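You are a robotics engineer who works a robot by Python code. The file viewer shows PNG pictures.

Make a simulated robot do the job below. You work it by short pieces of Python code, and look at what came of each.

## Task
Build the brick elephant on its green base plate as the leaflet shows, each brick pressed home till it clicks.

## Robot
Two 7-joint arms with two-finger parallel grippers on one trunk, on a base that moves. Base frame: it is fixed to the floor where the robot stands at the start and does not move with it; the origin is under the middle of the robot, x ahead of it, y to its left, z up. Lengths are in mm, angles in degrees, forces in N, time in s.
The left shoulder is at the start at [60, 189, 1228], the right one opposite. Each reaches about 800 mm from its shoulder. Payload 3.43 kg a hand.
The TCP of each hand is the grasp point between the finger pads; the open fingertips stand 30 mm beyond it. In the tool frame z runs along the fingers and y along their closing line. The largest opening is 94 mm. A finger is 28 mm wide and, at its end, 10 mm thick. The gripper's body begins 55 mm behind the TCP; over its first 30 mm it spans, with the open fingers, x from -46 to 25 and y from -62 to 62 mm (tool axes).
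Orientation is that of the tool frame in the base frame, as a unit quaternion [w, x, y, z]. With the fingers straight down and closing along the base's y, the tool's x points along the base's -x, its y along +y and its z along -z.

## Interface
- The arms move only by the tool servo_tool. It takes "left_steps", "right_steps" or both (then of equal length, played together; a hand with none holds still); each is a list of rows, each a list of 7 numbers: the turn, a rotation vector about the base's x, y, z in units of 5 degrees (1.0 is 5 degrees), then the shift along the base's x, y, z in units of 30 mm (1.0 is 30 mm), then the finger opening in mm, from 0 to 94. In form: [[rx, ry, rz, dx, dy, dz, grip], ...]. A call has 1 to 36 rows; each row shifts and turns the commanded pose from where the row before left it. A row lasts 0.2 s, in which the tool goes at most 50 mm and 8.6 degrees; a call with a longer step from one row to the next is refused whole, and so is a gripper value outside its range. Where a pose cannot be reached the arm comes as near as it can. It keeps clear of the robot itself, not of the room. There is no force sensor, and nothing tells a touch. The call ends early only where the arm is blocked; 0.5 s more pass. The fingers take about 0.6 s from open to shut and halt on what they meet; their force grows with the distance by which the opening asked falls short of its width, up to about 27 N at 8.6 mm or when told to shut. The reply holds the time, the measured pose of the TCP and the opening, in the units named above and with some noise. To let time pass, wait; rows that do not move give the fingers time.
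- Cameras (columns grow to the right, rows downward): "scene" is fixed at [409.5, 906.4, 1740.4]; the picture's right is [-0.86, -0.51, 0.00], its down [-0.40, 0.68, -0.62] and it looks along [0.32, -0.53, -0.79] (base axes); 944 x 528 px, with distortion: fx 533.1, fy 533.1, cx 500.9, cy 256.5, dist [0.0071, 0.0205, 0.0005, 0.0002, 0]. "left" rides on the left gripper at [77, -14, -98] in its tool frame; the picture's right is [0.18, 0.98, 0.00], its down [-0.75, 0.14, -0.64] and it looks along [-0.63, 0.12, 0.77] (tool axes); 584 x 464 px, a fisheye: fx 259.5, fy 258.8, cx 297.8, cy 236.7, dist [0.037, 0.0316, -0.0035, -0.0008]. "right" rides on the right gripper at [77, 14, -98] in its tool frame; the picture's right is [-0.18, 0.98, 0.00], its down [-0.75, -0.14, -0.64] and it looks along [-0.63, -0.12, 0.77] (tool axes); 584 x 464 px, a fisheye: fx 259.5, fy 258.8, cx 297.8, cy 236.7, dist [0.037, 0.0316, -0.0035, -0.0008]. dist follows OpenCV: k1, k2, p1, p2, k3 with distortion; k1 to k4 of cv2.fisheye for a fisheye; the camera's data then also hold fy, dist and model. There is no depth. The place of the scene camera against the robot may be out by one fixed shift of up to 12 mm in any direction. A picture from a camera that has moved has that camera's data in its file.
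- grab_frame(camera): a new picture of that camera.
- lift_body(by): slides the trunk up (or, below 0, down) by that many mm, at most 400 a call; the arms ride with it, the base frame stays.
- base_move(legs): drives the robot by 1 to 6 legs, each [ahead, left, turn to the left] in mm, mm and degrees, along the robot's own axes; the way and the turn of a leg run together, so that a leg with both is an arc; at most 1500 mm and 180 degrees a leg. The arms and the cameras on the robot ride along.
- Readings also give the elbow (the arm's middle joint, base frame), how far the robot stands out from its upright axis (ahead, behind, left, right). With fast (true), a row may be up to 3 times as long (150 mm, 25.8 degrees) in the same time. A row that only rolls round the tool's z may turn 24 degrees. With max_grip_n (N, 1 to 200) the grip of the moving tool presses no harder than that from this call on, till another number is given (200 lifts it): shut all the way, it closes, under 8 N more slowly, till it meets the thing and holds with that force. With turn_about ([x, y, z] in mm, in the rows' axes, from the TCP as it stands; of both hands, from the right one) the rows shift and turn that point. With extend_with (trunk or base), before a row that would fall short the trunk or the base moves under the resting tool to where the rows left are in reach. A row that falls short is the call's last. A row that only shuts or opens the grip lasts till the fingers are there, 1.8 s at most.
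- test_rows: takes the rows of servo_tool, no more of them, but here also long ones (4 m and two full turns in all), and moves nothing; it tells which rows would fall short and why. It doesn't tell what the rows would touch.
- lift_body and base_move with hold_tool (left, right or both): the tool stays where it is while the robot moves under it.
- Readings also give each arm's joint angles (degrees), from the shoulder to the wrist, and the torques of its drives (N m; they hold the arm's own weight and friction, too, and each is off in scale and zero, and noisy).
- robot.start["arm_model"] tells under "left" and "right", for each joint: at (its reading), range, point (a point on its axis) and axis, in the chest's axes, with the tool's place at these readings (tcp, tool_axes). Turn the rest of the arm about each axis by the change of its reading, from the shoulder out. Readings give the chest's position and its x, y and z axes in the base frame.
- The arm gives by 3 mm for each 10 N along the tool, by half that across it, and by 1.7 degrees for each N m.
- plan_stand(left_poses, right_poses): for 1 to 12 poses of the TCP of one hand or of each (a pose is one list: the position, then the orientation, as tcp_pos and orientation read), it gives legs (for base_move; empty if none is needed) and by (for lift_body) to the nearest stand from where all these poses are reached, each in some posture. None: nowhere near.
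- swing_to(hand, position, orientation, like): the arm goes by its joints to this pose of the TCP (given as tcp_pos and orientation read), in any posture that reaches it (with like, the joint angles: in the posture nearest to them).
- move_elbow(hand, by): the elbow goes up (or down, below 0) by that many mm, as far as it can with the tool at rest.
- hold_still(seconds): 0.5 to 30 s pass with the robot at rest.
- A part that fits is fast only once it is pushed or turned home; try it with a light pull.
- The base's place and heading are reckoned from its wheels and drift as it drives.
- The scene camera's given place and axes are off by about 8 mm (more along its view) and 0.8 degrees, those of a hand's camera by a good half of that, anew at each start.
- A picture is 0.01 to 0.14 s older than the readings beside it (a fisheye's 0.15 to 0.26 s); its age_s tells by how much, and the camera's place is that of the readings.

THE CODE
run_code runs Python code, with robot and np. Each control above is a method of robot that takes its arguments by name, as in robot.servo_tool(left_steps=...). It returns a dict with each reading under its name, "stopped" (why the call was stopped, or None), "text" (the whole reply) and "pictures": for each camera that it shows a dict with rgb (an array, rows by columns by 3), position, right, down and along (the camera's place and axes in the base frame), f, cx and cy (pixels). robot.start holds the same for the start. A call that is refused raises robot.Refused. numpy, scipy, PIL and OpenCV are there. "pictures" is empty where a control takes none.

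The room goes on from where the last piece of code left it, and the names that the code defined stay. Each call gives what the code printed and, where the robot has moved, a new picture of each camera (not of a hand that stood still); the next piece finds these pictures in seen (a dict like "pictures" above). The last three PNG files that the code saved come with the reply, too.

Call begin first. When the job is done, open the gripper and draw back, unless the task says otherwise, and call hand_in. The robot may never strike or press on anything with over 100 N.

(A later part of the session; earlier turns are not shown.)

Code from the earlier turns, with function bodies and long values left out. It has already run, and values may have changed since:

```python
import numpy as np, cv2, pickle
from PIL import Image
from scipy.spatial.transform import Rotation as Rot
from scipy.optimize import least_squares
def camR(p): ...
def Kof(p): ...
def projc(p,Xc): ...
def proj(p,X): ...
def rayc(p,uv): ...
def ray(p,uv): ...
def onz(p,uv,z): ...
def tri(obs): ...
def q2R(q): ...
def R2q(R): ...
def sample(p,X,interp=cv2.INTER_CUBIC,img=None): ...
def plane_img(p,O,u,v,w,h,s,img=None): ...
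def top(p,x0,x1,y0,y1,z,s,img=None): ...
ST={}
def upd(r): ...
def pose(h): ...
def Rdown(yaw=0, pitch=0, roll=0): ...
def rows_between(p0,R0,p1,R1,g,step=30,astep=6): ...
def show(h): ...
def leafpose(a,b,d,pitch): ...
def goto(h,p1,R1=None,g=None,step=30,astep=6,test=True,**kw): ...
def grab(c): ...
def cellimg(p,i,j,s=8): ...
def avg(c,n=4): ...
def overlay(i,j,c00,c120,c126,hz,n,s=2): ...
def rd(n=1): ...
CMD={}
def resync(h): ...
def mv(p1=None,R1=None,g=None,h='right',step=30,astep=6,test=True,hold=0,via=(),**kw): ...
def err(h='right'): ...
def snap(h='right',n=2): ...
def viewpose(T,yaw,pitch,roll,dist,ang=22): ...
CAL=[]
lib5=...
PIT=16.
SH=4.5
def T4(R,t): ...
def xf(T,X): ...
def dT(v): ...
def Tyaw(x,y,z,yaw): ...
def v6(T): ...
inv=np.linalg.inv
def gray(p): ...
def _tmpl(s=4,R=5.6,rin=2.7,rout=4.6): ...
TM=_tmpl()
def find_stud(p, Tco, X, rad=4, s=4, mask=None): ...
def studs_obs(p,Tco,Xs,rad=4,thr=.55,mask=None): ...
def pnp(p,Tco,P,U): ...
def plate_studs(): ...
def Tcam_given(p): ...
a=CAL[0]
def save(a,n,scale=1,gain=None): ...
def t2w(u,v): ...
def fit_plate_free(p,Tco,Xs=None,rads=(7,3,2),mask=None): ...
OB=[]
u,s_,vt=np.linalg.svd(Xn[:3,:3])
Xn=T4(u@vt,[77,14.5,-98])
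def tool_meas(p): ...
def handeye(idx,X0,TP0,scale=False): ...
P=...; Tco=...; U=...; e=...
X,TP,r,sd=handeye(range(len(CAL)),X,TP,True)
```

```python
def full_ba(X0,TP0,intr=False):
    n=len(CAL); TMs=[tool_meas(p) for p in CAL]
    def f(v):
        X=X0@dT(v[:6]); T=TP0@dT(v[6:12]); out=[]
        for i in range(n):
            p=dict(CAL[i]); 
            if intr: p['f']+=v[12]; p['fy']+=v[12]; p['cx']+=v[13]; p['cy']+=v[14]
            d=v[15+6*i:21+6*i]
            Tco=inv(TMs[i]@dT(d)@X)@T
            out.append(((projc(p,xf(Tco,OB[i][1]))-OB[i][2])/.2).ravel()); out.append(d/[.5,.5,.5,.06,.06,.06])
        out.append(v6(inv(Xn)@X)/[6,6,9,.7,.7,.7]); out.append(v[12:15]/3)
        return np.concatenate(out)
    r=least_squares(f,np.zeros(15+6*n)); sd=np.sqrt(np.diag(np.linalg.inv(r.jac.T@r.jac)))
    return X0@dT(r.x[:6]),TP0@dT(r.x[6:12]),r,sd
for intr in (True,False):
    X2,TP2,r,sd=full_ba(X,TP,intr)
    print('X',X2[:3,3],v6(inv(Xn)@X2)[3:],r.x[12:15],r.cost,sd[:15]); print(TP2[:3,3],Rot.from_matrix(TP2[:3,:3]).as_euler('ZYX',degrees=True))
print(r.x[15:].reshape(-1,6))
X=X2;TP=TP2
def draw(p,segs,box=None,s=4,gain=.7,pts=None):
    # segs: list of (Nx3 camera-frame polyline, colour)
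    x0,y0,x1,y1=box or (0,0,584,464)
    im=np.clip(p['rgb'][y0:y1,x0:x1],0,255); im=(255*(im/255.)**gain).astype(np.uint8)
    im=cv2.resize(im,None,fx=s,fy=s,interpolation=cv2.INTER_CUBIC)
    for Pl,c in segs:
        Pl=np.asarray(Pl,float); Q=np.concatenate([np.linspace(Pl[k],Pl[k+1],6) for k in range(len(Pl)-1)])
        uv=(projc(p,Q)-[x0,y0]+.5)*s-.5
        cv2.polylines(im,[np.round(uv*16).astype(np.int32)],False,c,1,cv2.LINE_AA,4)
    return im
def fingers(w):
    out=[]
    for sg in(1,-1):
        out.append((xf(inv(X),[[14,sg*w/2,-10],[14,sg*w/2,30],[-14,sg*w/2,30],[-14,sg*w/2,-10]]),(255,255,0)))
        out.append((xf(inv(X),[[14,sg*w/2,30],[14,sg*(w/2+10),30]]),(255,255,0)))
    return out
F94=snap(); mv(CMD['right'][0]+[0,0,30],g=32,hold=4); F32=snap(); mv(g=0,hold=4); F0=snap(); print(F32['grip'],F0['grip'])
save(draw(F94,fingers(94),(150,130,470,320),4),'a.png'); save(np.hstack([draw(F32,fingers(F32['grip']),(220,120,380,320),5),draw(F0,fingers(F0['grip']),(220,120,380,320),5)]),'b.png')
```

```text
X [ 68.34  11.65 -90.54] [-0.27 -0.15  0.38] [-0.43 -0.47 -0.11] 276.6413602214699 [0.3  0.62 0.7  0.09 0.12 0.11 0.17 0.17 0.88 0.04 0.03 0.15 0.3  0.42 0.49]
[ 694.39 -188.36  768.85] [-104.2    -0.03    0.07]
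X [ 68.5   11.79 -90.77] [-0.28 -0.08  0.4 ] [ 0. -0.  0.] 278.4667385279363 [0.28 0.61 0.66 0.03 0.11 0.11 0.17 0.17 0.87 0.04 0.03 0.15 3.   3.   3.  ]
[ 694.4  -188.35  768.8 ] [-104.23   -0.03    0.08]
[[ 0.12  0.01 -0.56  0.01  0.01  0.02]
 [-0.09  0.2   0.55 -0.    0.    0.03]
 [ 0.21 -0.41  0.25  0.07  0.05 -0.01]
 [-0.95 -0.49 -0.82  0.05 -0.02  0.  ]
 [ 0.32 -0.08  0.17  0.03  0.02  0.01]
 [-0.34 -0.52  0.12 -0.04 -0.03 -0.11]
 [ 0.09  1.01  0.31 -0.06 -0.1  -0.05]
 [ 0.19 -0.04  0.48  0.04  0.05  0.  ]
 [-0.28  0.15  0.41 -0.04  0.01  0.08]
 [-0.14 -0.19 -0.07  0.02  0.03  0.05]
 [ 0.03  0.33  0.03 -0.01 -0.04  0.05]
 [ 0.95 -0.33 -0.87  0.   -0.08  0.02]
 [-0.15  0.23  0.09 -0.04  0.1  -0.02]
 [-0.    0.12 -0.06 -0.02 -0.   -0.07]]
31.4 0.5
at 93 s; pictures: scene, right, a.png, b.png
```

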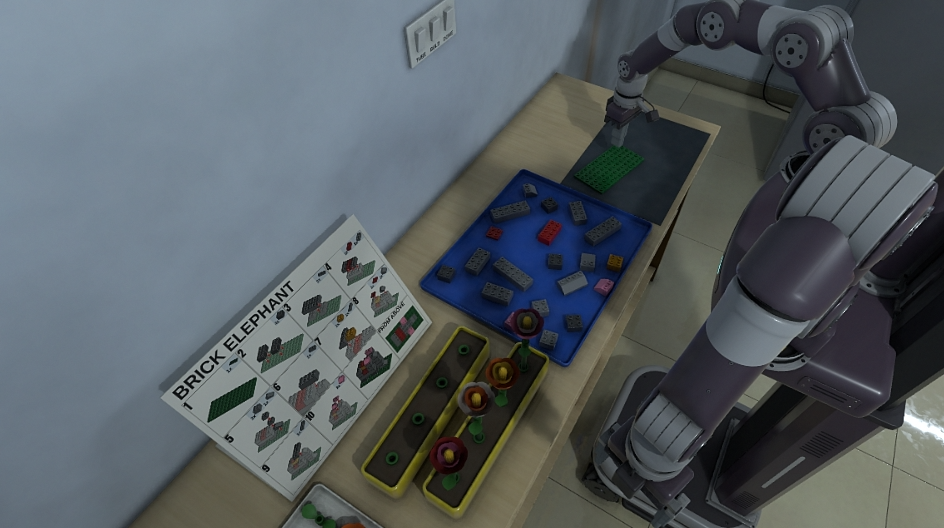

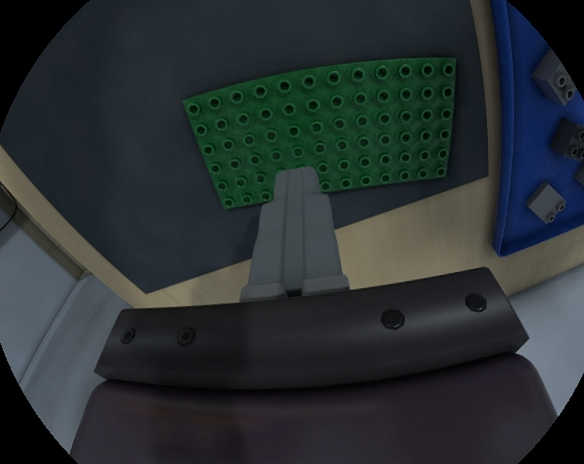

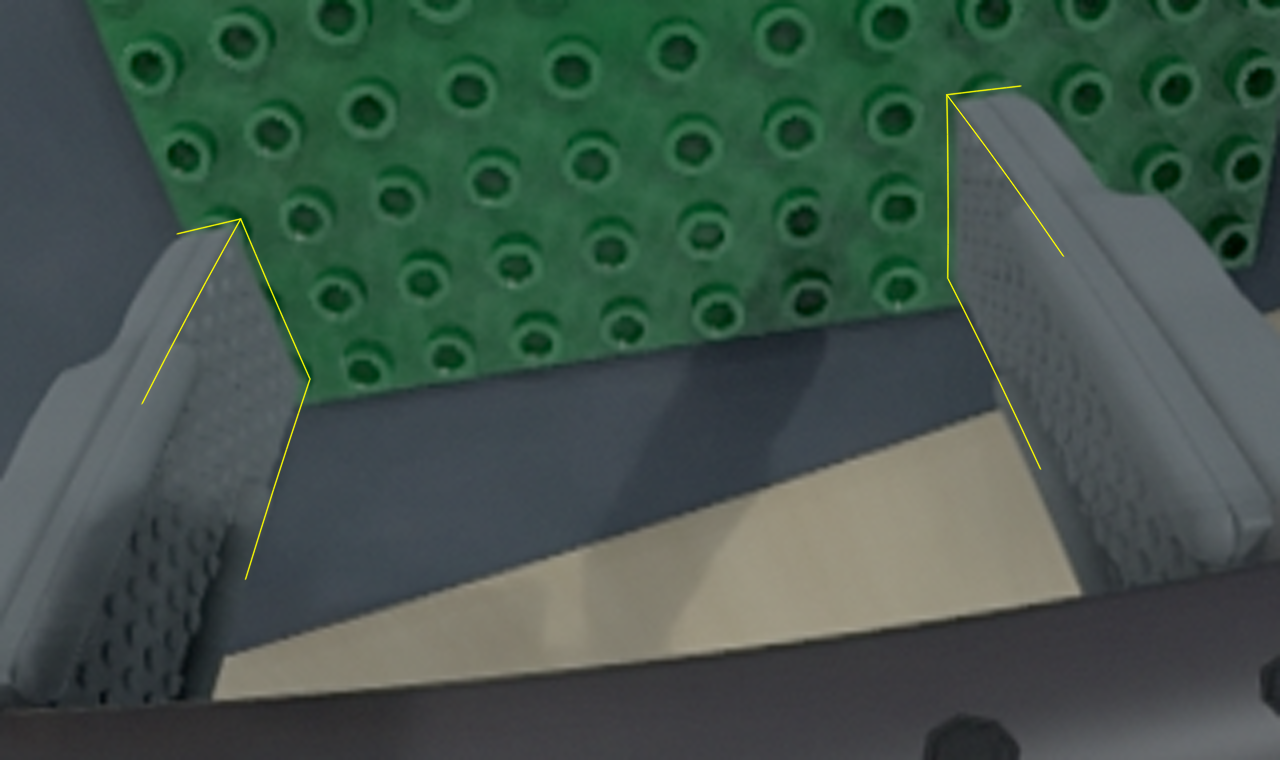

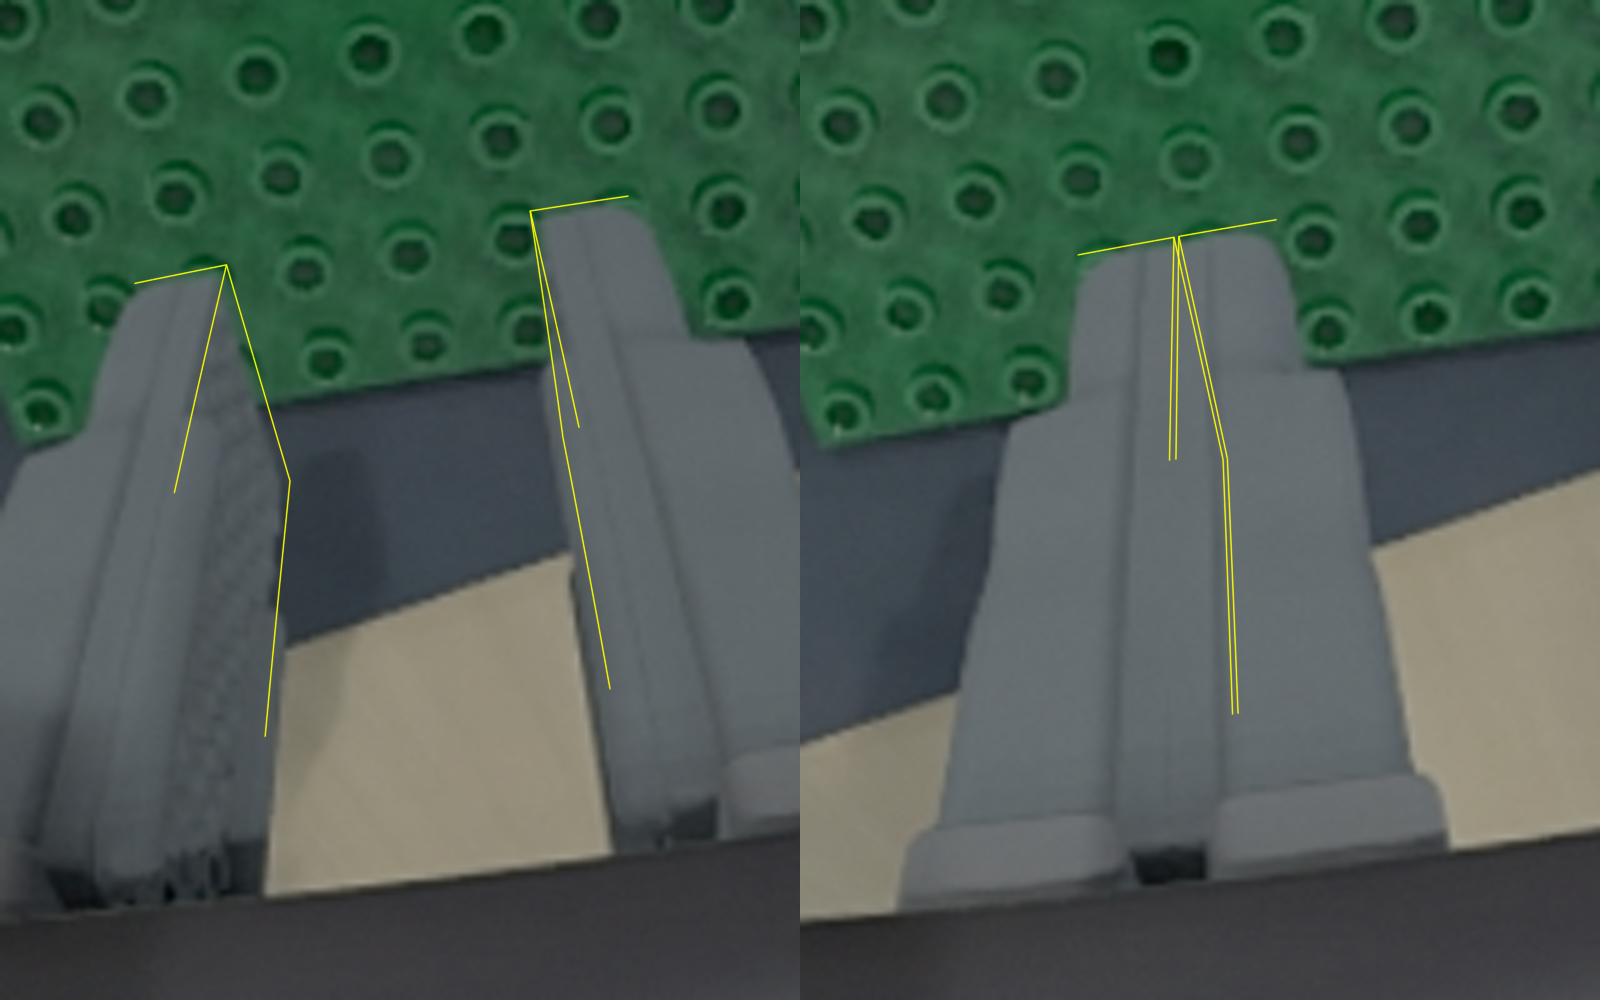

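```python
pickle.dump((X,Xn,TP),open('cal.pkl','wb'))
def camT(p): return tool_meas(p)@X
def fix(p):
    q=dict(p); T=camT(p); q['position']=T[:3,3]; q['right'],q['down'],q['along']=T[:3,:3].T; return q
mv([690,-150,940],Rdown(0),g=94)
SV=[]
for t in [(640,30,930),(780,30,930),(780,160,930),(750,290,930),(630,310,930),(630,170,930)]:
    mv(t,Rdown(0),hold=3); SV.append(snap()); print(t,*err(),ST['chest position'][2])
ims=[top(fix(p),500,920,-70,440,789,1.3) for p in SV]
save(np.vstack([np.hstack([ims[3],ims[2]]),np.hstack([ims[4],ims[5]])]),'a.png',gain=.7)
save(np.hstack([ims[1],ims[0]]),'b.png',gain=.7)
```

```text
(640, 30, 930) [ 0.  -0.6 -0.2] [-0.11 -0.23  0.11] 1189.7
(780, 30, 930) [-1.7 -2.1 -2.3] [-0.11 -0.11  0.11] 1189.6
(780, 160, 930) [-0.6 -0.9 -0.9] [-0.11 -0.11  0.11] 1191.4
Traceback (most recent call last):
  File "code20", line 9, in <module>
    mv(t,Rdown(0),hold=3); SV.append(snap()); print(t,*err(),ST['chest position'][2])
    ~~^^^^^^^^^^^^^^^^^^^
RuntimeError: right hand would fall short: row 4, 5 (row 4: joint 6 at its end (1 is at the shoulder); short by 19.0 mm and 0.0 degrees; no clear posture reaches the last pose from here; it does with the base 100.0 mm ahead and 0.0 to the left; it does with the tool turned by [15.0, 0.0, 0.0] degrees about the base axes; with extend_with the robot looks for a place from which the rows are in reach)
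at 101 s; pictures: scene, right
```

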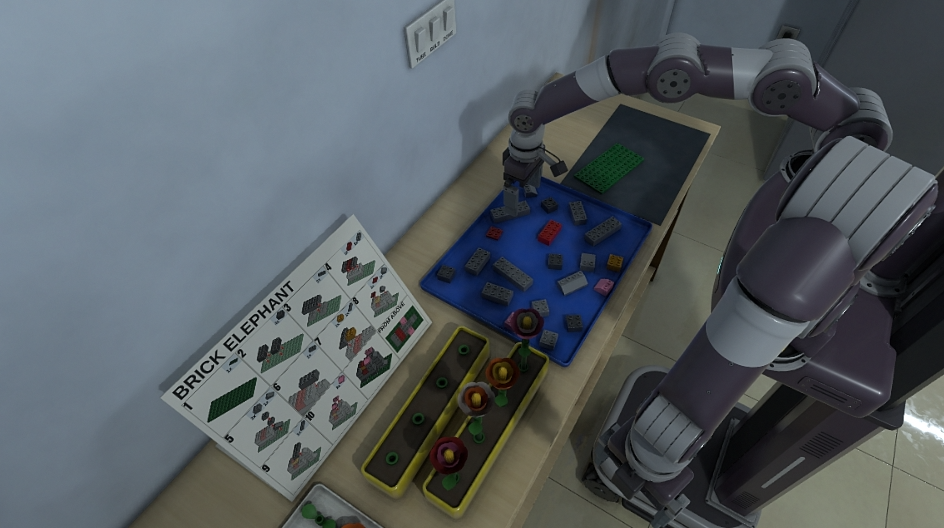

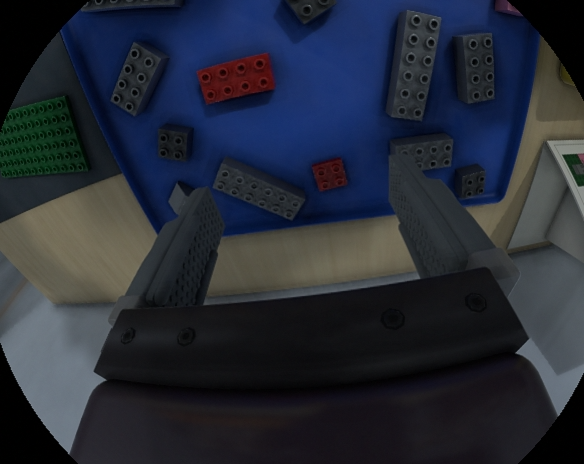

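```python
for t in [(700,270,930),(620,310,930),(620,170,930)]:
    mv(t,Rdown(0),hold=3); SV.append(snap()); print(t,*err(),ST['chest position'][2])
ims=[top(fix(p),460,920,-70,440,789,1.5) for p in SV]
save(np.vstack([np.hstack([ims[3],ims[2]]),np.hstack([ims[4],ims[5]])]),'a.png',gain=.7)
save(np.hstack([ims[1],ims[0]]),'b.png',gain=.7)
```

```text
(700, 270, 930) [-1.5 -2.8 -0.6] [-0.11 -0.23  0.11] 1191.4
(620, 310, 930) [-1.3 -0.5  1.2] [-0.11 -0.23  0.11] 1192.2
(620, 170, 930) [-2.6 -2.8 -1.1] [-0.11 -0.23  0.11] 1192.2
at 106 s; pictures: scene, right, a.png, b.png
```

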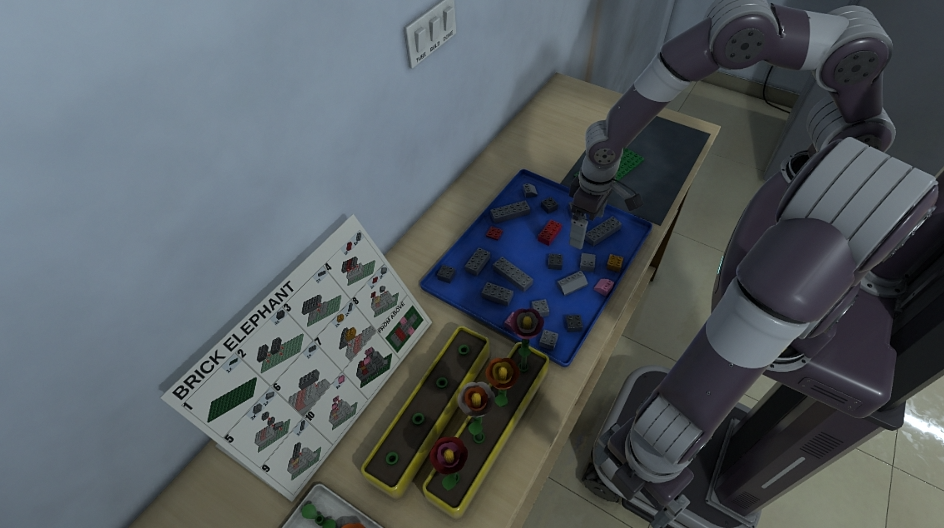

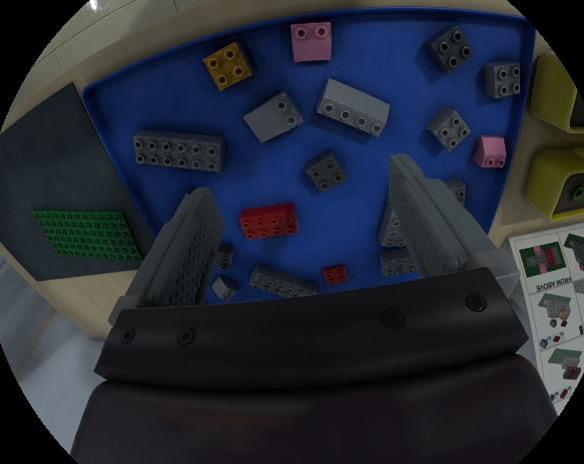

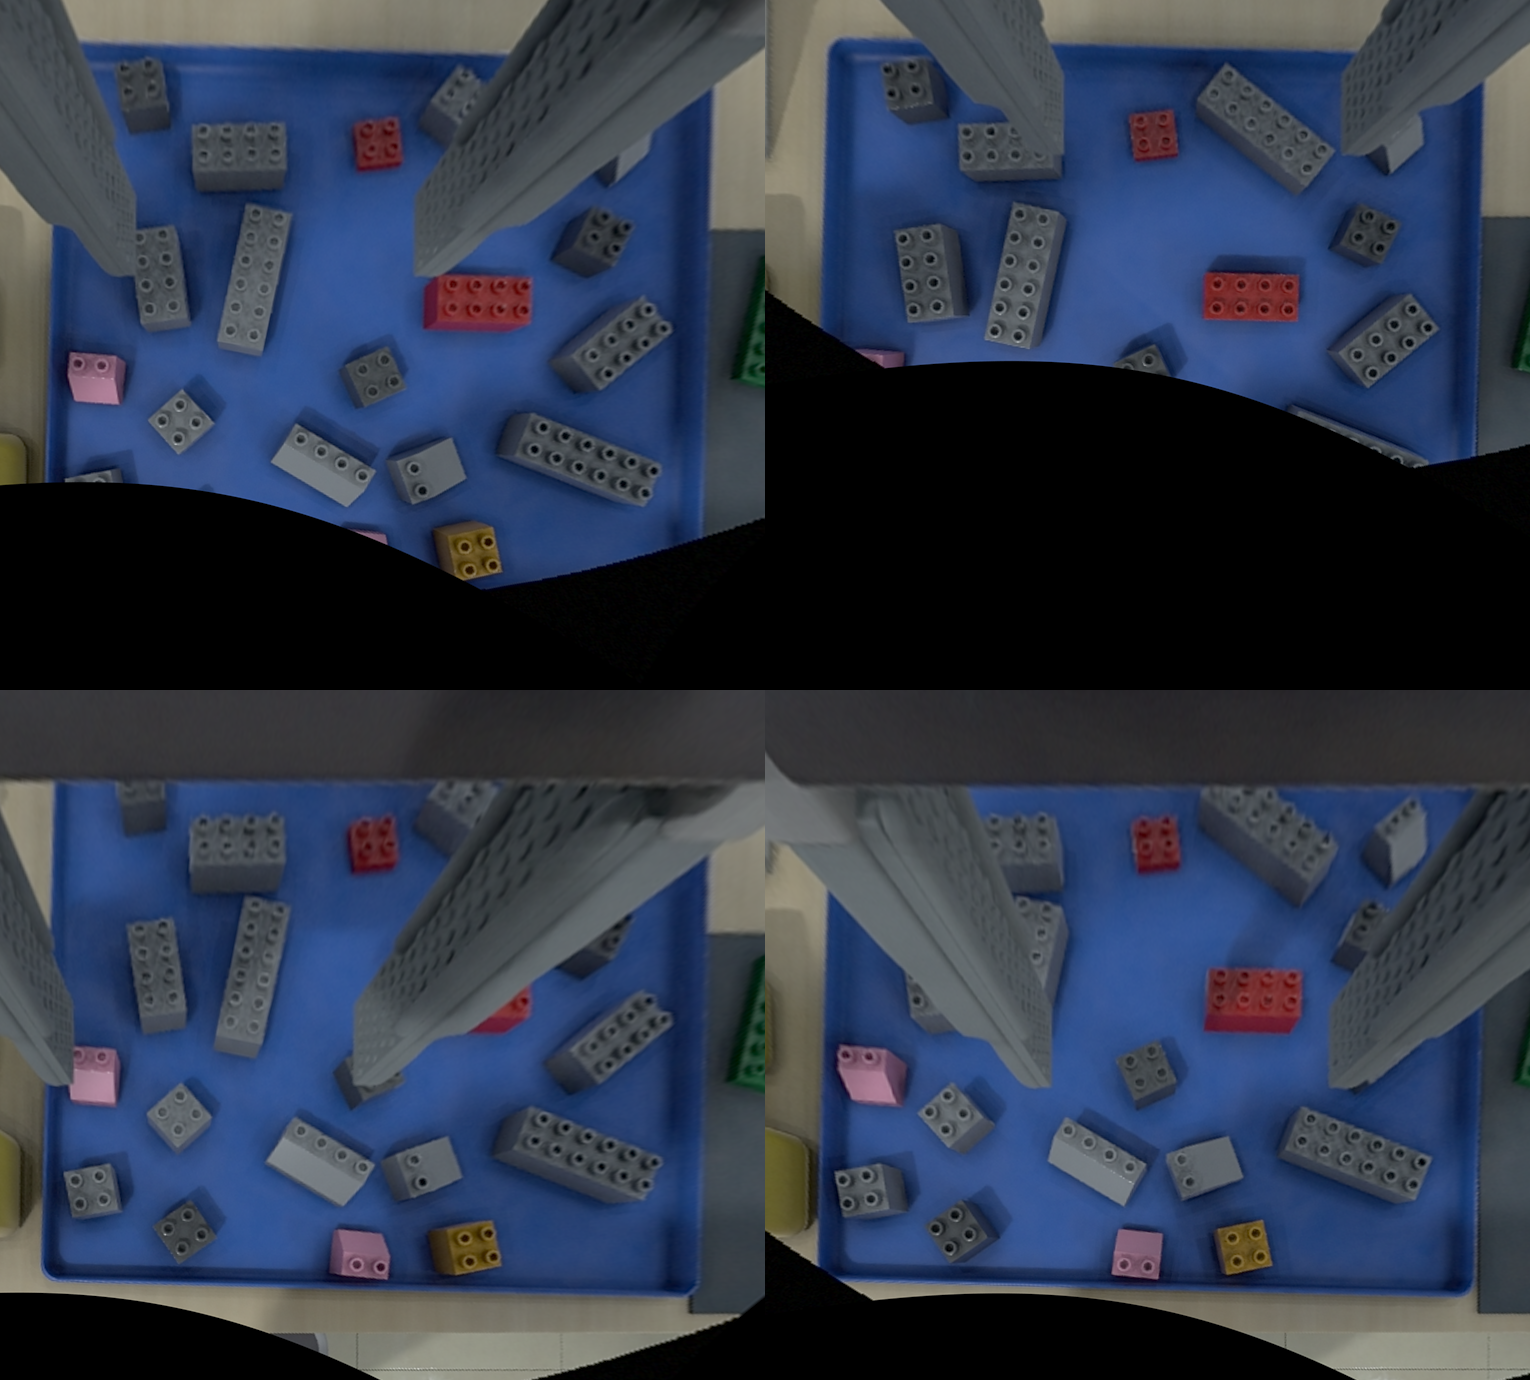

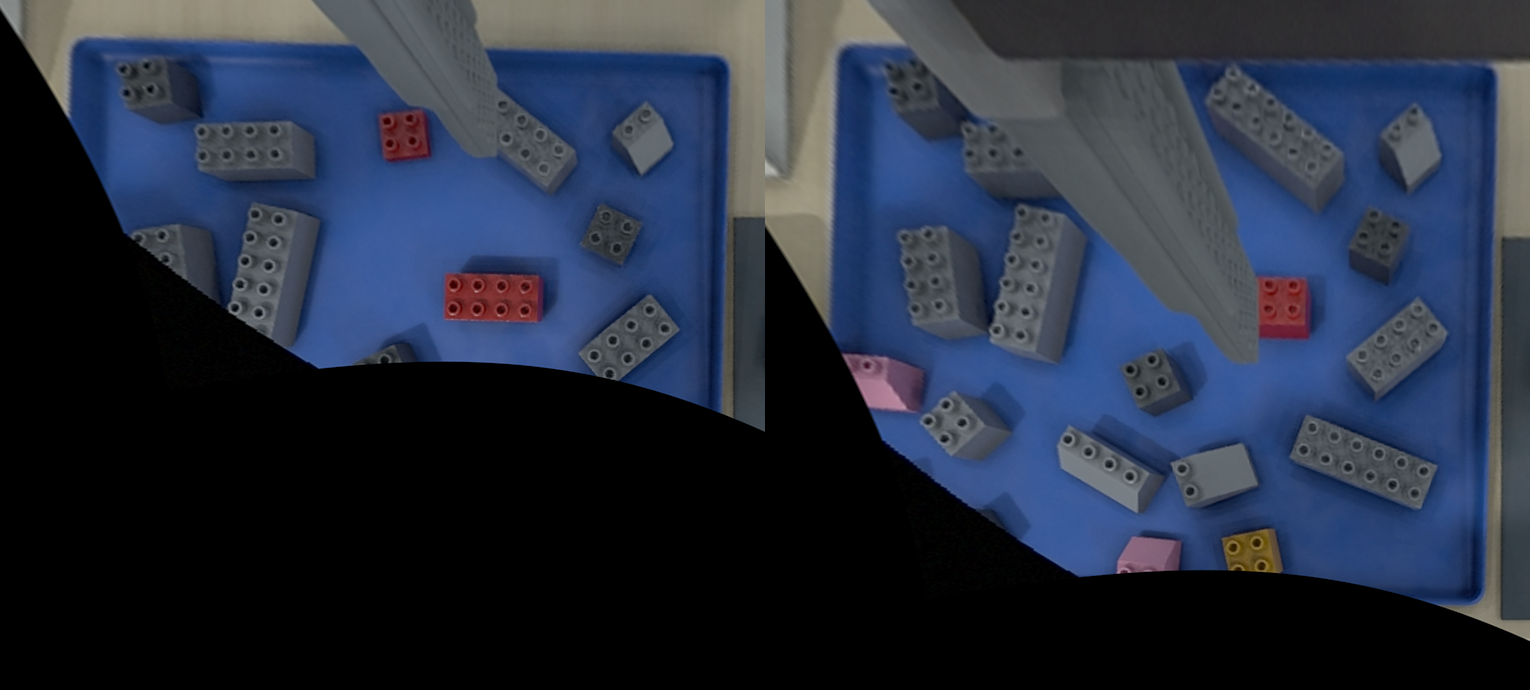

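```python
lib6=r'''
BH=19.2
KIND={'B22':(2,2,BH,0),'B42':(4,2,BH,0),'B62':(6,2,BH,0),'P22':(2,2,6.4,0),'S22':(2,2,BH,1),'S32':(3,2,BH,1),'S24':(2,4,BH,1)}
def kstuds(k):
    nx,ny,h,sl=KIND[k]
    return np.array([[(i-(nx-1)/2)*PIT,(j-(ny-1)/2)*PIT,h+SH] for i in range(1 if sl else nx) for j in range(ny)])
LIP=3.5
def kfaces(k):
    nx,ny,h,sl=KIND[k]; a=nx*8-.1; b=ny*8-.1
    prof=[(-a,0),(a,0),(a,LIP),(-a+15.9,h),(-a,h)] if sl else [(-a,0),(a,0),(a,h),(-a,h)]
    F=[np.array([[x,-b,z] for x,z in prof]),np.array([[x,b,z] for x,z in prof[::-1]])]
    for i in range(len(prof)):
        (x0,z0),(x1,z1)=prof[i],prof[(i+1)%len(prof)]
        F.append(np.array([[x0,-b,z0],[x0,b,z0],[x1,b,z1],[x1,-b,z1]]))
    return F
def fnormal(f):
    n=np.cross(f[1]-f[0],f[2]-f[1]); return n/np.linalg.norm(n)
def circ(c,r,n=12): 
    a=np.linspace(0,2*np.pi,n+1); return np.array(c)+np.stack([r*np.cos(a),r*np.sin(a),0*a],-1)
def wire(k,Tco,col=(255,255,0),studs=True):
    C=inv(Tco)[:3,3]; out=[]
    for f in kfaces(k):
        if fnormal(f)@(C-f[0])>0: out.append((xf(Tco,np.vstack([f,f[:1]])),col))
    if studs: out+=[(xf(Tco,circ(s,4.6)),col) for s in kstuds(k)]
    return out
def yawof(T): return np.degrees(np.arctan2(T[1,0],T[0,0]))
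def fit_upright(views,k,T0,rads=(6,3),z=None,thr=.6):
    v=np.r_[T0[:3,3],yawof(T0)]; Cs=[inv(camT(p)) for p in views]
    for rad in rads:
        O=[(p,C)+studs_obs(p,C@Tyaw(*v),kstuds(k),rad,thr) for p,C in zip(views,Cs)]
        O=[o for o in O if len(o[2])]
        if not O: return Tyaw(*v),0,9
        f=lambda w:np.concatenate([(projc(p,xf(C@Tyaw(*w),P))-U).ravel() for p,C,P,U,_ in O]+[[(w[2]-(T0[2,3] if z is None else z))*(.01 if z is None else 5)]])
        r=least_squares(f,v,loss='soft_l1',f_scale=.6); v=r.x
    return Tyaw(*v),sum(len(o[2]) for o in O),np.sqrt(np.mean(r.fun**2))
'''
open('lib6.py','w').write(lib6); exec(lib6)
init={'dA':('B22',866.7,346.7,8),'g1':('B42',824.7,281,90),'rp':('P22',837,180,5),'l1':('B62',835,107,50.6),'s22':('S22',833.7,9,-131),'dB':('B22',764.7,32,-22),'red':('B42',722,114.7,89),'g2':('B42',693,21,-52),'g3':('B42',738,337,6.5),'l2':('B62',738,271,-12),'dC':('B22',672,188,22),'p1':('S22',669,380,176),'qa':('B22',640,321,42),'s24':('S24',608,223,149),'s32':('S32',605,146,-72),'l3':('B62',612,43,69),'qb':('B22',585,380,7),'dD':('B22',559,318,33),'p2':('S22',544,193,-4),'or':('B22',549,121,8)}
BR={}
for n,(k,x,y,yaw) in init.items():
    T,m,e=fit_upright(SV,k,Tyaw(x,y,765,yaw)); BR[n]=[k,T]; print(n,k,T[:3,3],round(yawof(T),1),m,round(e,2))
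for i,fn in((2,'a.png'),(5,'b.png')):
    p=SV[i]; save(draw(p,sum([wire(k,inv(camT(p))@T) for k,T in BR.values()],[]),(90,0,540,260),4),fn)
```

```text
dA B22 [866.45 347.73 766.42] 9.6 14 0.33
g1 B42 [824.45 280.36 766.  ] 91.5 41 0.45
rp P22 [839.32 180.7  765.86] 7.0 20 0.47
l1 B62 [839.44 103.64 764.83] 51.3 35 0.62
s22 S22 [832.83   8.85 765.91] -137.4 6 0.5
dB B22 [765.51  32.02 764.7 ] -26.5 19 0.68
red B42 [721.8  113.82 765.39] 88.5 37 0.7
g2 B42 [692.2   19.95 764.48] -50.5 39 0.74
g3 B42 [738.42 335.8  765.74] 8.3 33 0.37
l2 B62 [736.63 270.08 765.72] -12.3 55 0.47
dC B22 [669.73 186.78 764.16] 24.7 13 0.49
p1 S22 [669.65 381.75 762.46] 175.3 5 0.22
qa B22 [638.77 320.72 763.7 ] 42.0 14 0.31
s24 S24 [607.7  222.24 763.97] 149.3 16 0.33
s32 S32 [605.41 144.8  763.75] -69.8 8 0.24
l3 B62 [613.01  40.9  763.22] 68.6 48 0.24
qb B22 [587.28 381.2  762.36] 10.6 8 0.15
dD B22 [558.84 316.8  762.81] 35.0 8 0.13
p2 S22 [543.92 192.11 763.03] -5.2 4 0.11
or B22 [548.39 118.75 763.42] 12.0 12 0.22
at 106 s; pictures: a.png, b.png
```

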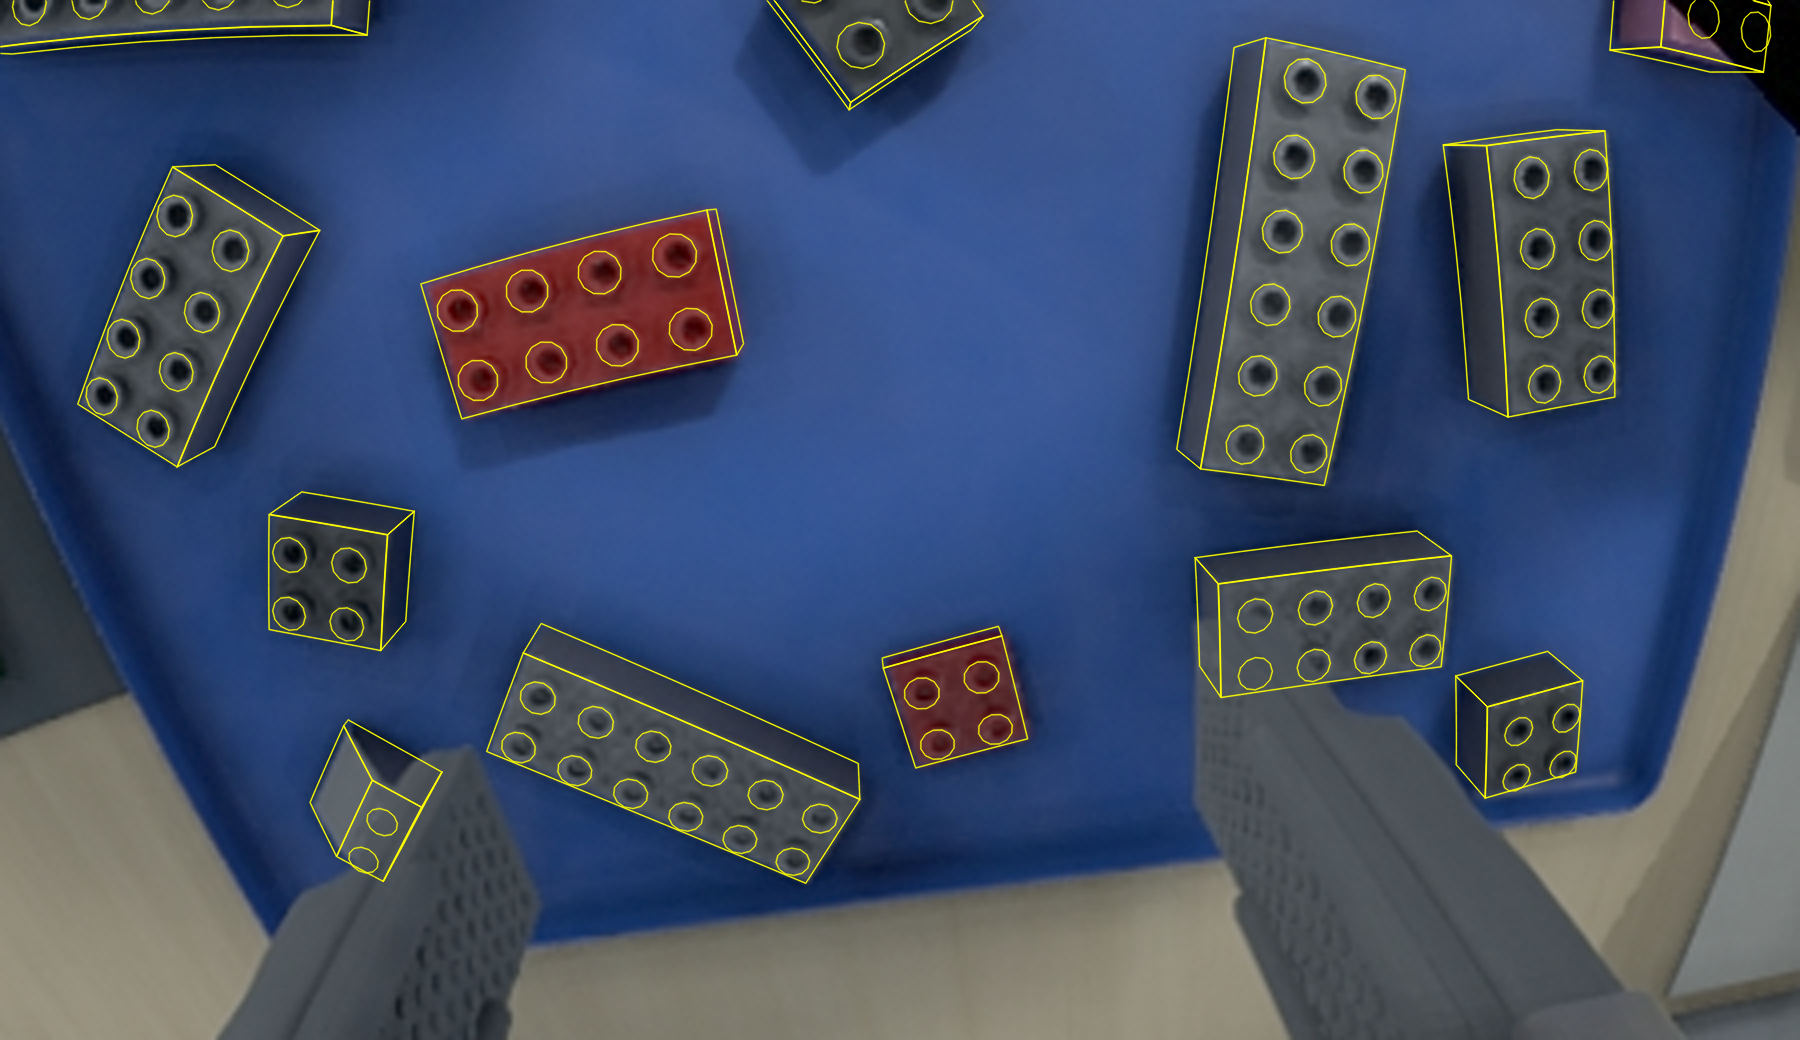

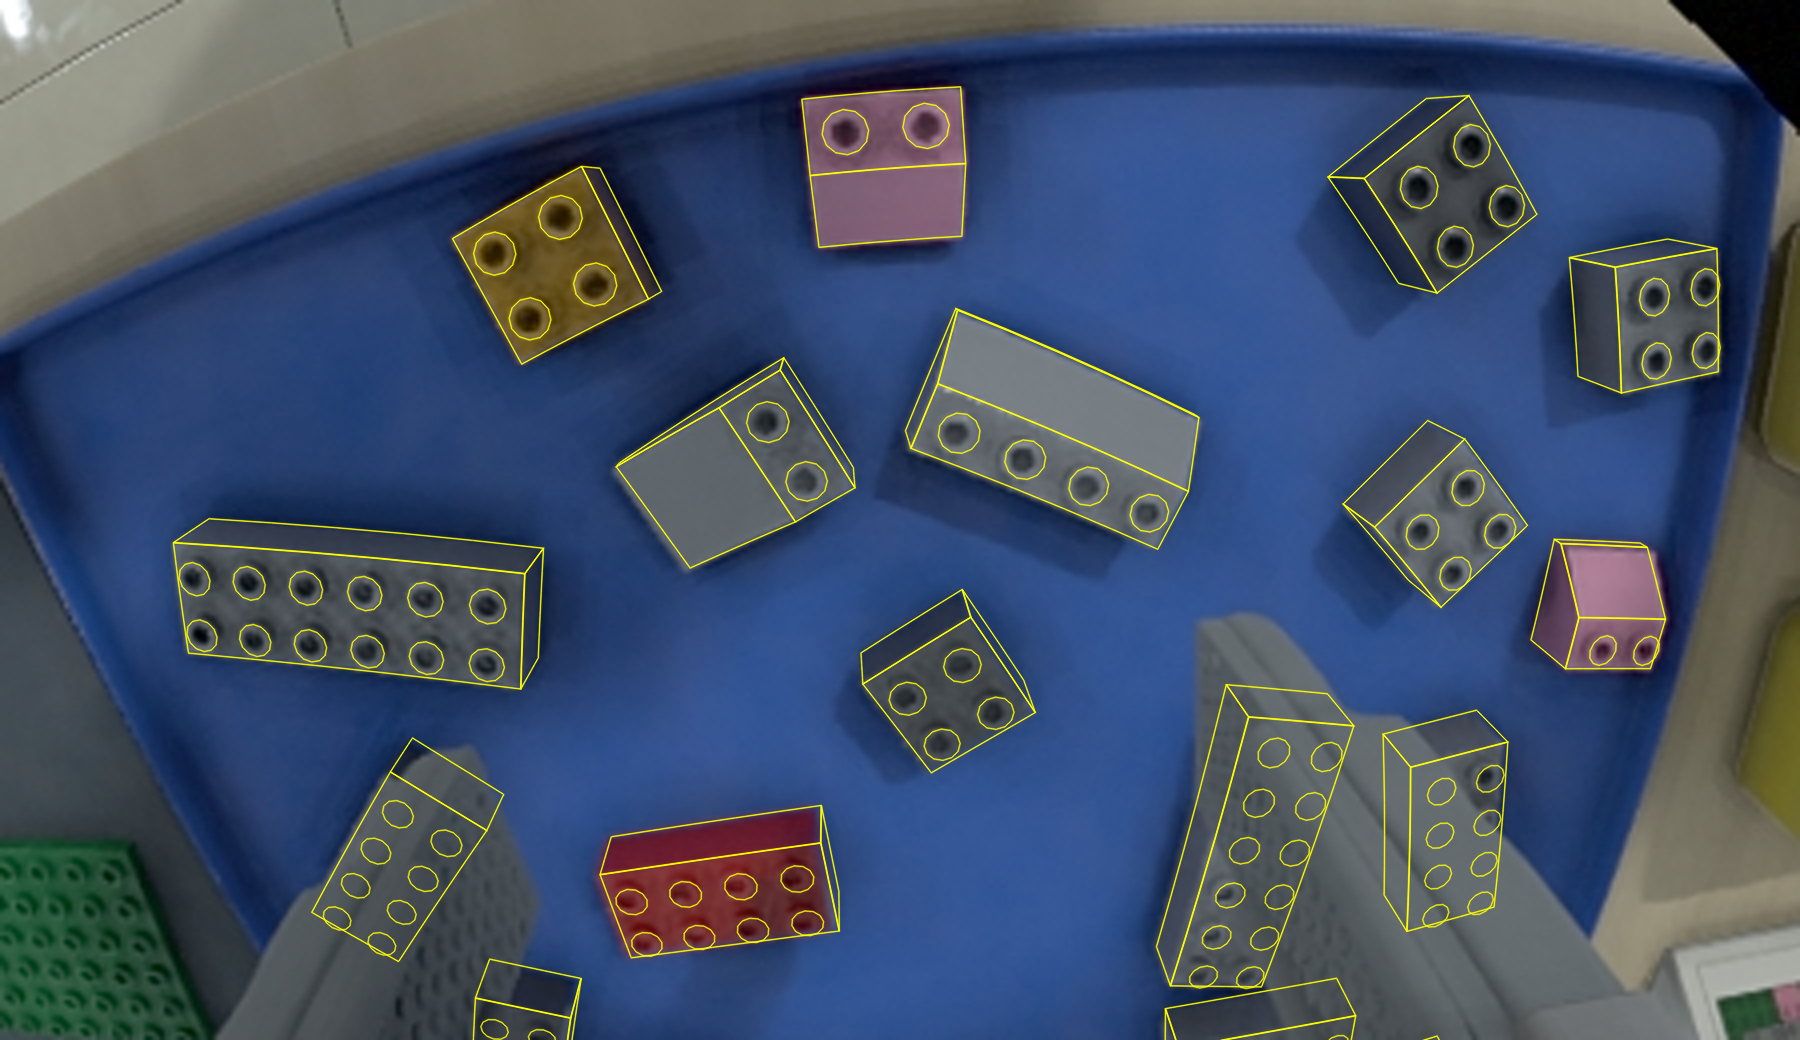

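```python
lib7=r'''
from scipy.ndimage import map_coordinates
GM=np.zeros((464,584),np.uint8)
cv2.fillPoly(GM,[np.array([[85,464],[88,370],[116,303],[290,288],[490,261],[535,335],[584,464]])],1)
def box_of(k,T,studs=True,m=0.):
    nx,ny,h,sl=KIND[k]
    if sl:
        n=4; out=[(inv(T),np.array([-nx*8-m,-ny*8-m,0]),np.array([-nx*8+16+m,ny*8+m,h+m]))]
        L=(nx-1)*16
        for i in range(n): out.append((inv(T),np.array([-nx*8+16+L*i/n,-ny*8-m,0]),np.array([-nx*8+16+L*(i+1)/n+m,ny*8+m,h-(h-LIP)*i/n+m])))
        x1=-nx*8+12.7
    else:
        out=[(inv(T),np.array([-nx*8-m,-ny*8-m,0]),np.array([nx*8+m,ny*8+m,h+m]))]; x1=nx*8-3.3
    if studs: out.append((inv(T),np.array([-nx*8+3.3,-ny*8+3.3,h]),np.array([x1,ny*8-3.3,h+SH-.3])))
    return out
def finger_boxes(w):
    # in camera frame (box transform: camera->tool)
    out=[]
    for sg in(1,-1):
        for t,z0,z1,i in((10.5,3,30.3,0),(19,-60,6,-1.5)):
            y=sorted([sg*(w/2+i),sg*(w/2+t)]); out.append((X,np.array([-15,y[0],z0]),np.array([15,y[1],z1])))
    return out
def hidden(Pc,boxes,eps=.4):
    Pc=np.atleast_2d(Pc); hid=np.zeros(len(Pc),bool); Ln=np.linalg.norm(Pc,axis=1)
    for T,lo,hi in boxes:
        o=T[:3,3]; d=(Pc/Ln[:,None])@T[:3,:3].T; d=np.where(abs(d)<1e-9,1e-9,d)
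        t0=(lo-o)/d; t1=(hi-o)/d; tn=np.minimum(t0,t1).max(1); tf=np.maximum(t0,t1).min(1)
        hid|=(tn<tf)&(tn<Ln-eps)&(tf>0)
    return hid
def vis_studs(Tco,Xs,boxes,r=4.8):
    h=np.zeros(len(Xs),bool)
    for d in([0,0,0],[r,0,0],[-r,0,0],[0,r,0],[0,-r,0]): h|=hidden(xf(Tco,Xs+d),boxes)
    return Xs[~h]
def edge_pts(k,Tco,boxes,sp=2.):
    C=inv(Tco)[:3,3]; E={}
    for f in kfaces(k):
        v=fnormal(f)@(C-f[0])/np.linalg.norm(C-f[0])
        for a,b in zip(f,np.roll(f,-1,0)):
            key=tuple(sorted([tuple(np.round(a,2)),tuple(np.round(b,2))])); E.setdefault(key,[]).append(v)
    P=[];D=[]
    sb=[(inv(Tco),s-[5.3,5.3,SH-.05],s+[5.3,5.3,.6]) for s in kstuds(k)]
    for (a,b),v in E.items():
        if max(v)<.12: continue
        a=np.array(a);b=np.array(b);L=np.linalg.norm(b-a)
        if L<6: continue
        for t in np.arange(2,L-1.9,sp): P.append(a+(b-a)*t/L); D.append((b-a)/L)
    P=np.array(P);D=np.array(D); Pc=xf(Tco,P); h=hidden(Pc,boxes+sb)
    for d in([.9,0,0],[-.9,0,0],[0,.9,0],[0,-.9,0]): h|=hidden(Pc+d,boxes,2.5)
    return P[~h],D[~h]
def edge_obs(p,Tco,P,D,rad=3.,thr=.05):
    if 'lg' not in p: p['lg']=np.log(np.clip(p['rgb'].astype(np.float32),0,255)+10)
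    if not len(P): return P,np.zeros((0,2)),np.zeros((0,2))
    u=projc(p,xf(Tco,P)); t=projc(p,xf(Tco,P+.5*D))-u; t/=np.linalg.norm(t,axis=1)[:,None]; n=np.stack([-t[:,1],t[:,0]],1)
    s=np.arange(-rad-1,rad+1.01,.25); pr=0
    for o in(-1.5,-.5,.5,1.5):
        q=(u[:,None]+s[None,:,None]*n[:,None]+o*t[:,None]).astype(np.float32)
        pr=pr+cv2.remap(p['lg'],q[...,0],q[...,1],cv2.INTER_CUBIC)/4
    g=np.linalg.norm(pr[:,6:]-pr[:,:-6],axis=2); s=s[3:-3]
    j=(g*np.exp(-.5*(s/(1.5*rad))**2)).argmax(1); ok=(j>0)&(j<len(s)-1); j=np.clip(j,1,len(s)-2); i=np.arange(len(j))
    l,c,r=g[i,j-1],g[i,j],g[i,j+1]; off=s[j]+.25*np.clip(.5*(l-r)/(l-2*c+r-1e-9),-1,1)
    ok&=(c>thr)&(u[:,0]>3)&(u[:,0]<580)&(u[:,1]>3)&(u[:,1]<460)
    ok&=GM[np.clip(u[:,1].astype(int),0,463),np.clip(u[:,0].astype(int),0,583)]==0
    return P[ok],(u+off[:,None]*n)[ok],n[ok]
def fit_obj(p,k,Tco0,sig,boxes,rads=((4,4),(2,2.5),(1.5,1.5)),Tinit=None,ew=.6):
    sig=np.array(sig,float); v=np.zeros(6) if Tinit is None else v6(inv(Tco0)@Tinit)
    for it,(rs,re) in enumerate(rads):
        T=Tco0@dT(v); P,U,Sc=studs_obs(p,T,vis_studs(T,kstuds(k),boxes,3.8),rs,.5,GM)
        if it==0 and len(P)>=2:
            v=least_squares(lambda v:np.r_[(projc(p,xf(Tco0@dT(v),P))-U).ravel()/.2,v/sig],v,loss='soft_l1',f_scale=2).x; T=Tco0@dT(v); re=rads[1][1]
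        EP,EU,EN=edge_obs(p,T,*edge_pts(k,T,boxes),re)
        def f(v):
            T=Tco0@dT(v); o=[]
            if len(P): o.append((projc(p,xf(T,P))-U).ravel()/.2)
            if len(EP): o.append(((projc(p,xf(T,EP))-EU)*EN).sum(1)/ew)
            return np.concatenate(o+[v/sig])
        r=least_squares(f,v,loss='soft_l1',f_scale=1.2); v=r.x
    sd=np.sqrt(np.diag(np.linalg.inv(r.jac.T@r.jac)))
    ns=2*len(P)
    info=dict(ns=len(P),ne=len(EP),es=round(float(np.sqrt(np.mean(r.fun[:ns]**2))*.2),2) if ns else None,ee=round(float(np.median(abs(r.fun[ns:-6]))*ew),2) if len(EP) else None,sd=np.round(sd,2))
    return Tco0@dT(v),info
PLACED={}
def bstuds():
    Xs=[plate_studs()]+[xf(T,kstuds(k)) for k,T in PLACED.values()]; Xs=np.vstack(Xs); keep=np.ones(len(Xs),bool)
    for k,T in PLACED.values():
        q=xf(inv(T),Xs); nx,ny,h,sl=KIND[k]; keep&=~((abs(q[:,0])<nx*8)&(abs(q[:,1])<ny*8)&(abs(q[:,2]-SH)<2))
    return Xs[keep]
def build_boxes(Tcp,skip=None): return sum([box_of(k,Tcp@T) for n,(k,T) in PLACED.items() if n!=skip],[])
def fit_build(p,extra=(),TP0=None,rads=(5,2,1.5),tilt=.25):
    Tc0=inv(camT(p))@(TP if TP0 is None else TP0); v=np.zeros(6); sig=np.array([9,9,9,tilt,tilt,3])
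    for rad in rads:
        T=Tc0@dT(v); Xs=vis_studs(T,bstuds(),build_boxes(T)+finger_boxes(p['grip'])+list(extra))
        Pc=xf(T,Xs); Xs=Xs[-(Pc@T[:3,2])/np.linalg.norm(Pc,axis=1)>.45]
        P,U,Sc=studs_obs(p,T,Xs,rad,.65,GM)
        r=least_squares(lambda v:np.r_[(projc(p,xf(Tc0@dT(v),P))-U).ravel()/.2,v/sig],v,loss='soft_l1',f_scale=1.2); v=r.x
    sd=np.sqrt(np.diag(np.linalg.inv(r.jac.T@r.jac)))
    return Tc0@dT(v),dict(n=len(P),of=len(Xs),e=round(float(np.sqrt(np.mean(r.fun[:-6]**2))*.2),2),sd=np.round(sd,2))
def cmdT(): return T4(CMD['right'][1],CMD['right'][0])
def mvT(T,**kw): return mv(T[:3,3],T[:3,:3],**kw)
def wrap(a,m=360): return (a+m/2)%m-m/2
def crop_at(p,Pc,w=130,h=100):
    c=projc(p,Pc); x0=int(np.clip(c[0]-w,0,584-2*w)); y0=int(np.clip(c[1]-h,0,464-2*h)); return (x0,y0,x0+2*w,y0+2*h)
def look_brick(n,p,sig=(4,4,2,.15,.15,6)):
    k,T=BR[n]; C=inv(camT(p))
    Tco,info=fit_obj(p,k,C@T,sig,finger_boxes(p['grip']),rads=((6,4),(2,2.5),(1.5,1.5)))
    return Tco,info
'''
open('lib7.py','w').write(lib7); exec(lib7)
for p in (CAL[0],CAL[6],F32):
    Tcp,info=fit_build(p); T=camT(p)@Tcp; print(T[:3,3],yawof(T),info)
k,T=BR['dC']
mv(T[:3,3]+[0,0,37+40],Rdown(yawof(T)),g=52,hold=3); p=snap()
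Tco,info=look_brick('dC',p); print(info); T1=camT(p)@Tco; print(T1[:3,3],yawof(T1),'in tool',(X@Tco)[:3,3],err())
save(draw(p,wire(k,Tco),crop_at(p,Tco[:3,3]),5),'a.png')
```

```text
[ 694.54 -188.34  768.23] -104.20237857255793 {'n': 64, 'of': 64, 'e': 0.07, 'sd': array([0.02, 0.03, 0.08, 0.11, 0.08, 0.03])}
[ 695.5  -188.62  769.13] -104.28550233628656 {'n': 72, 'of': 72, 'e': 0.09, 'sd': array([0.03, 0.02, 0.08, 0.09, 0.06, 0.02])}
[ 693.38 -187.78  769.17] -104.25441337484506 {'n': 62, 'of': 62, 'e': 0.08, 'sd': array([0.02, 0.03, 0.06, 0.1 , 0.07, 0.02])}
{'ns': 4, 'ne': 75, 'es': 0.24, 'ee': 0.25, 'sd': array([0.19, 0.08, 0.42, 0.17, 0.19, 0.28])}
[669.43 187.27 764.48] 24.52091356778212 in tool [-1.98  1.62 75.98] (array([-0.83, -1.68, -1.06]), array([ 0.14, -0.09,  0.11]))
at 107 s; pictures: scene, right, a.png
```

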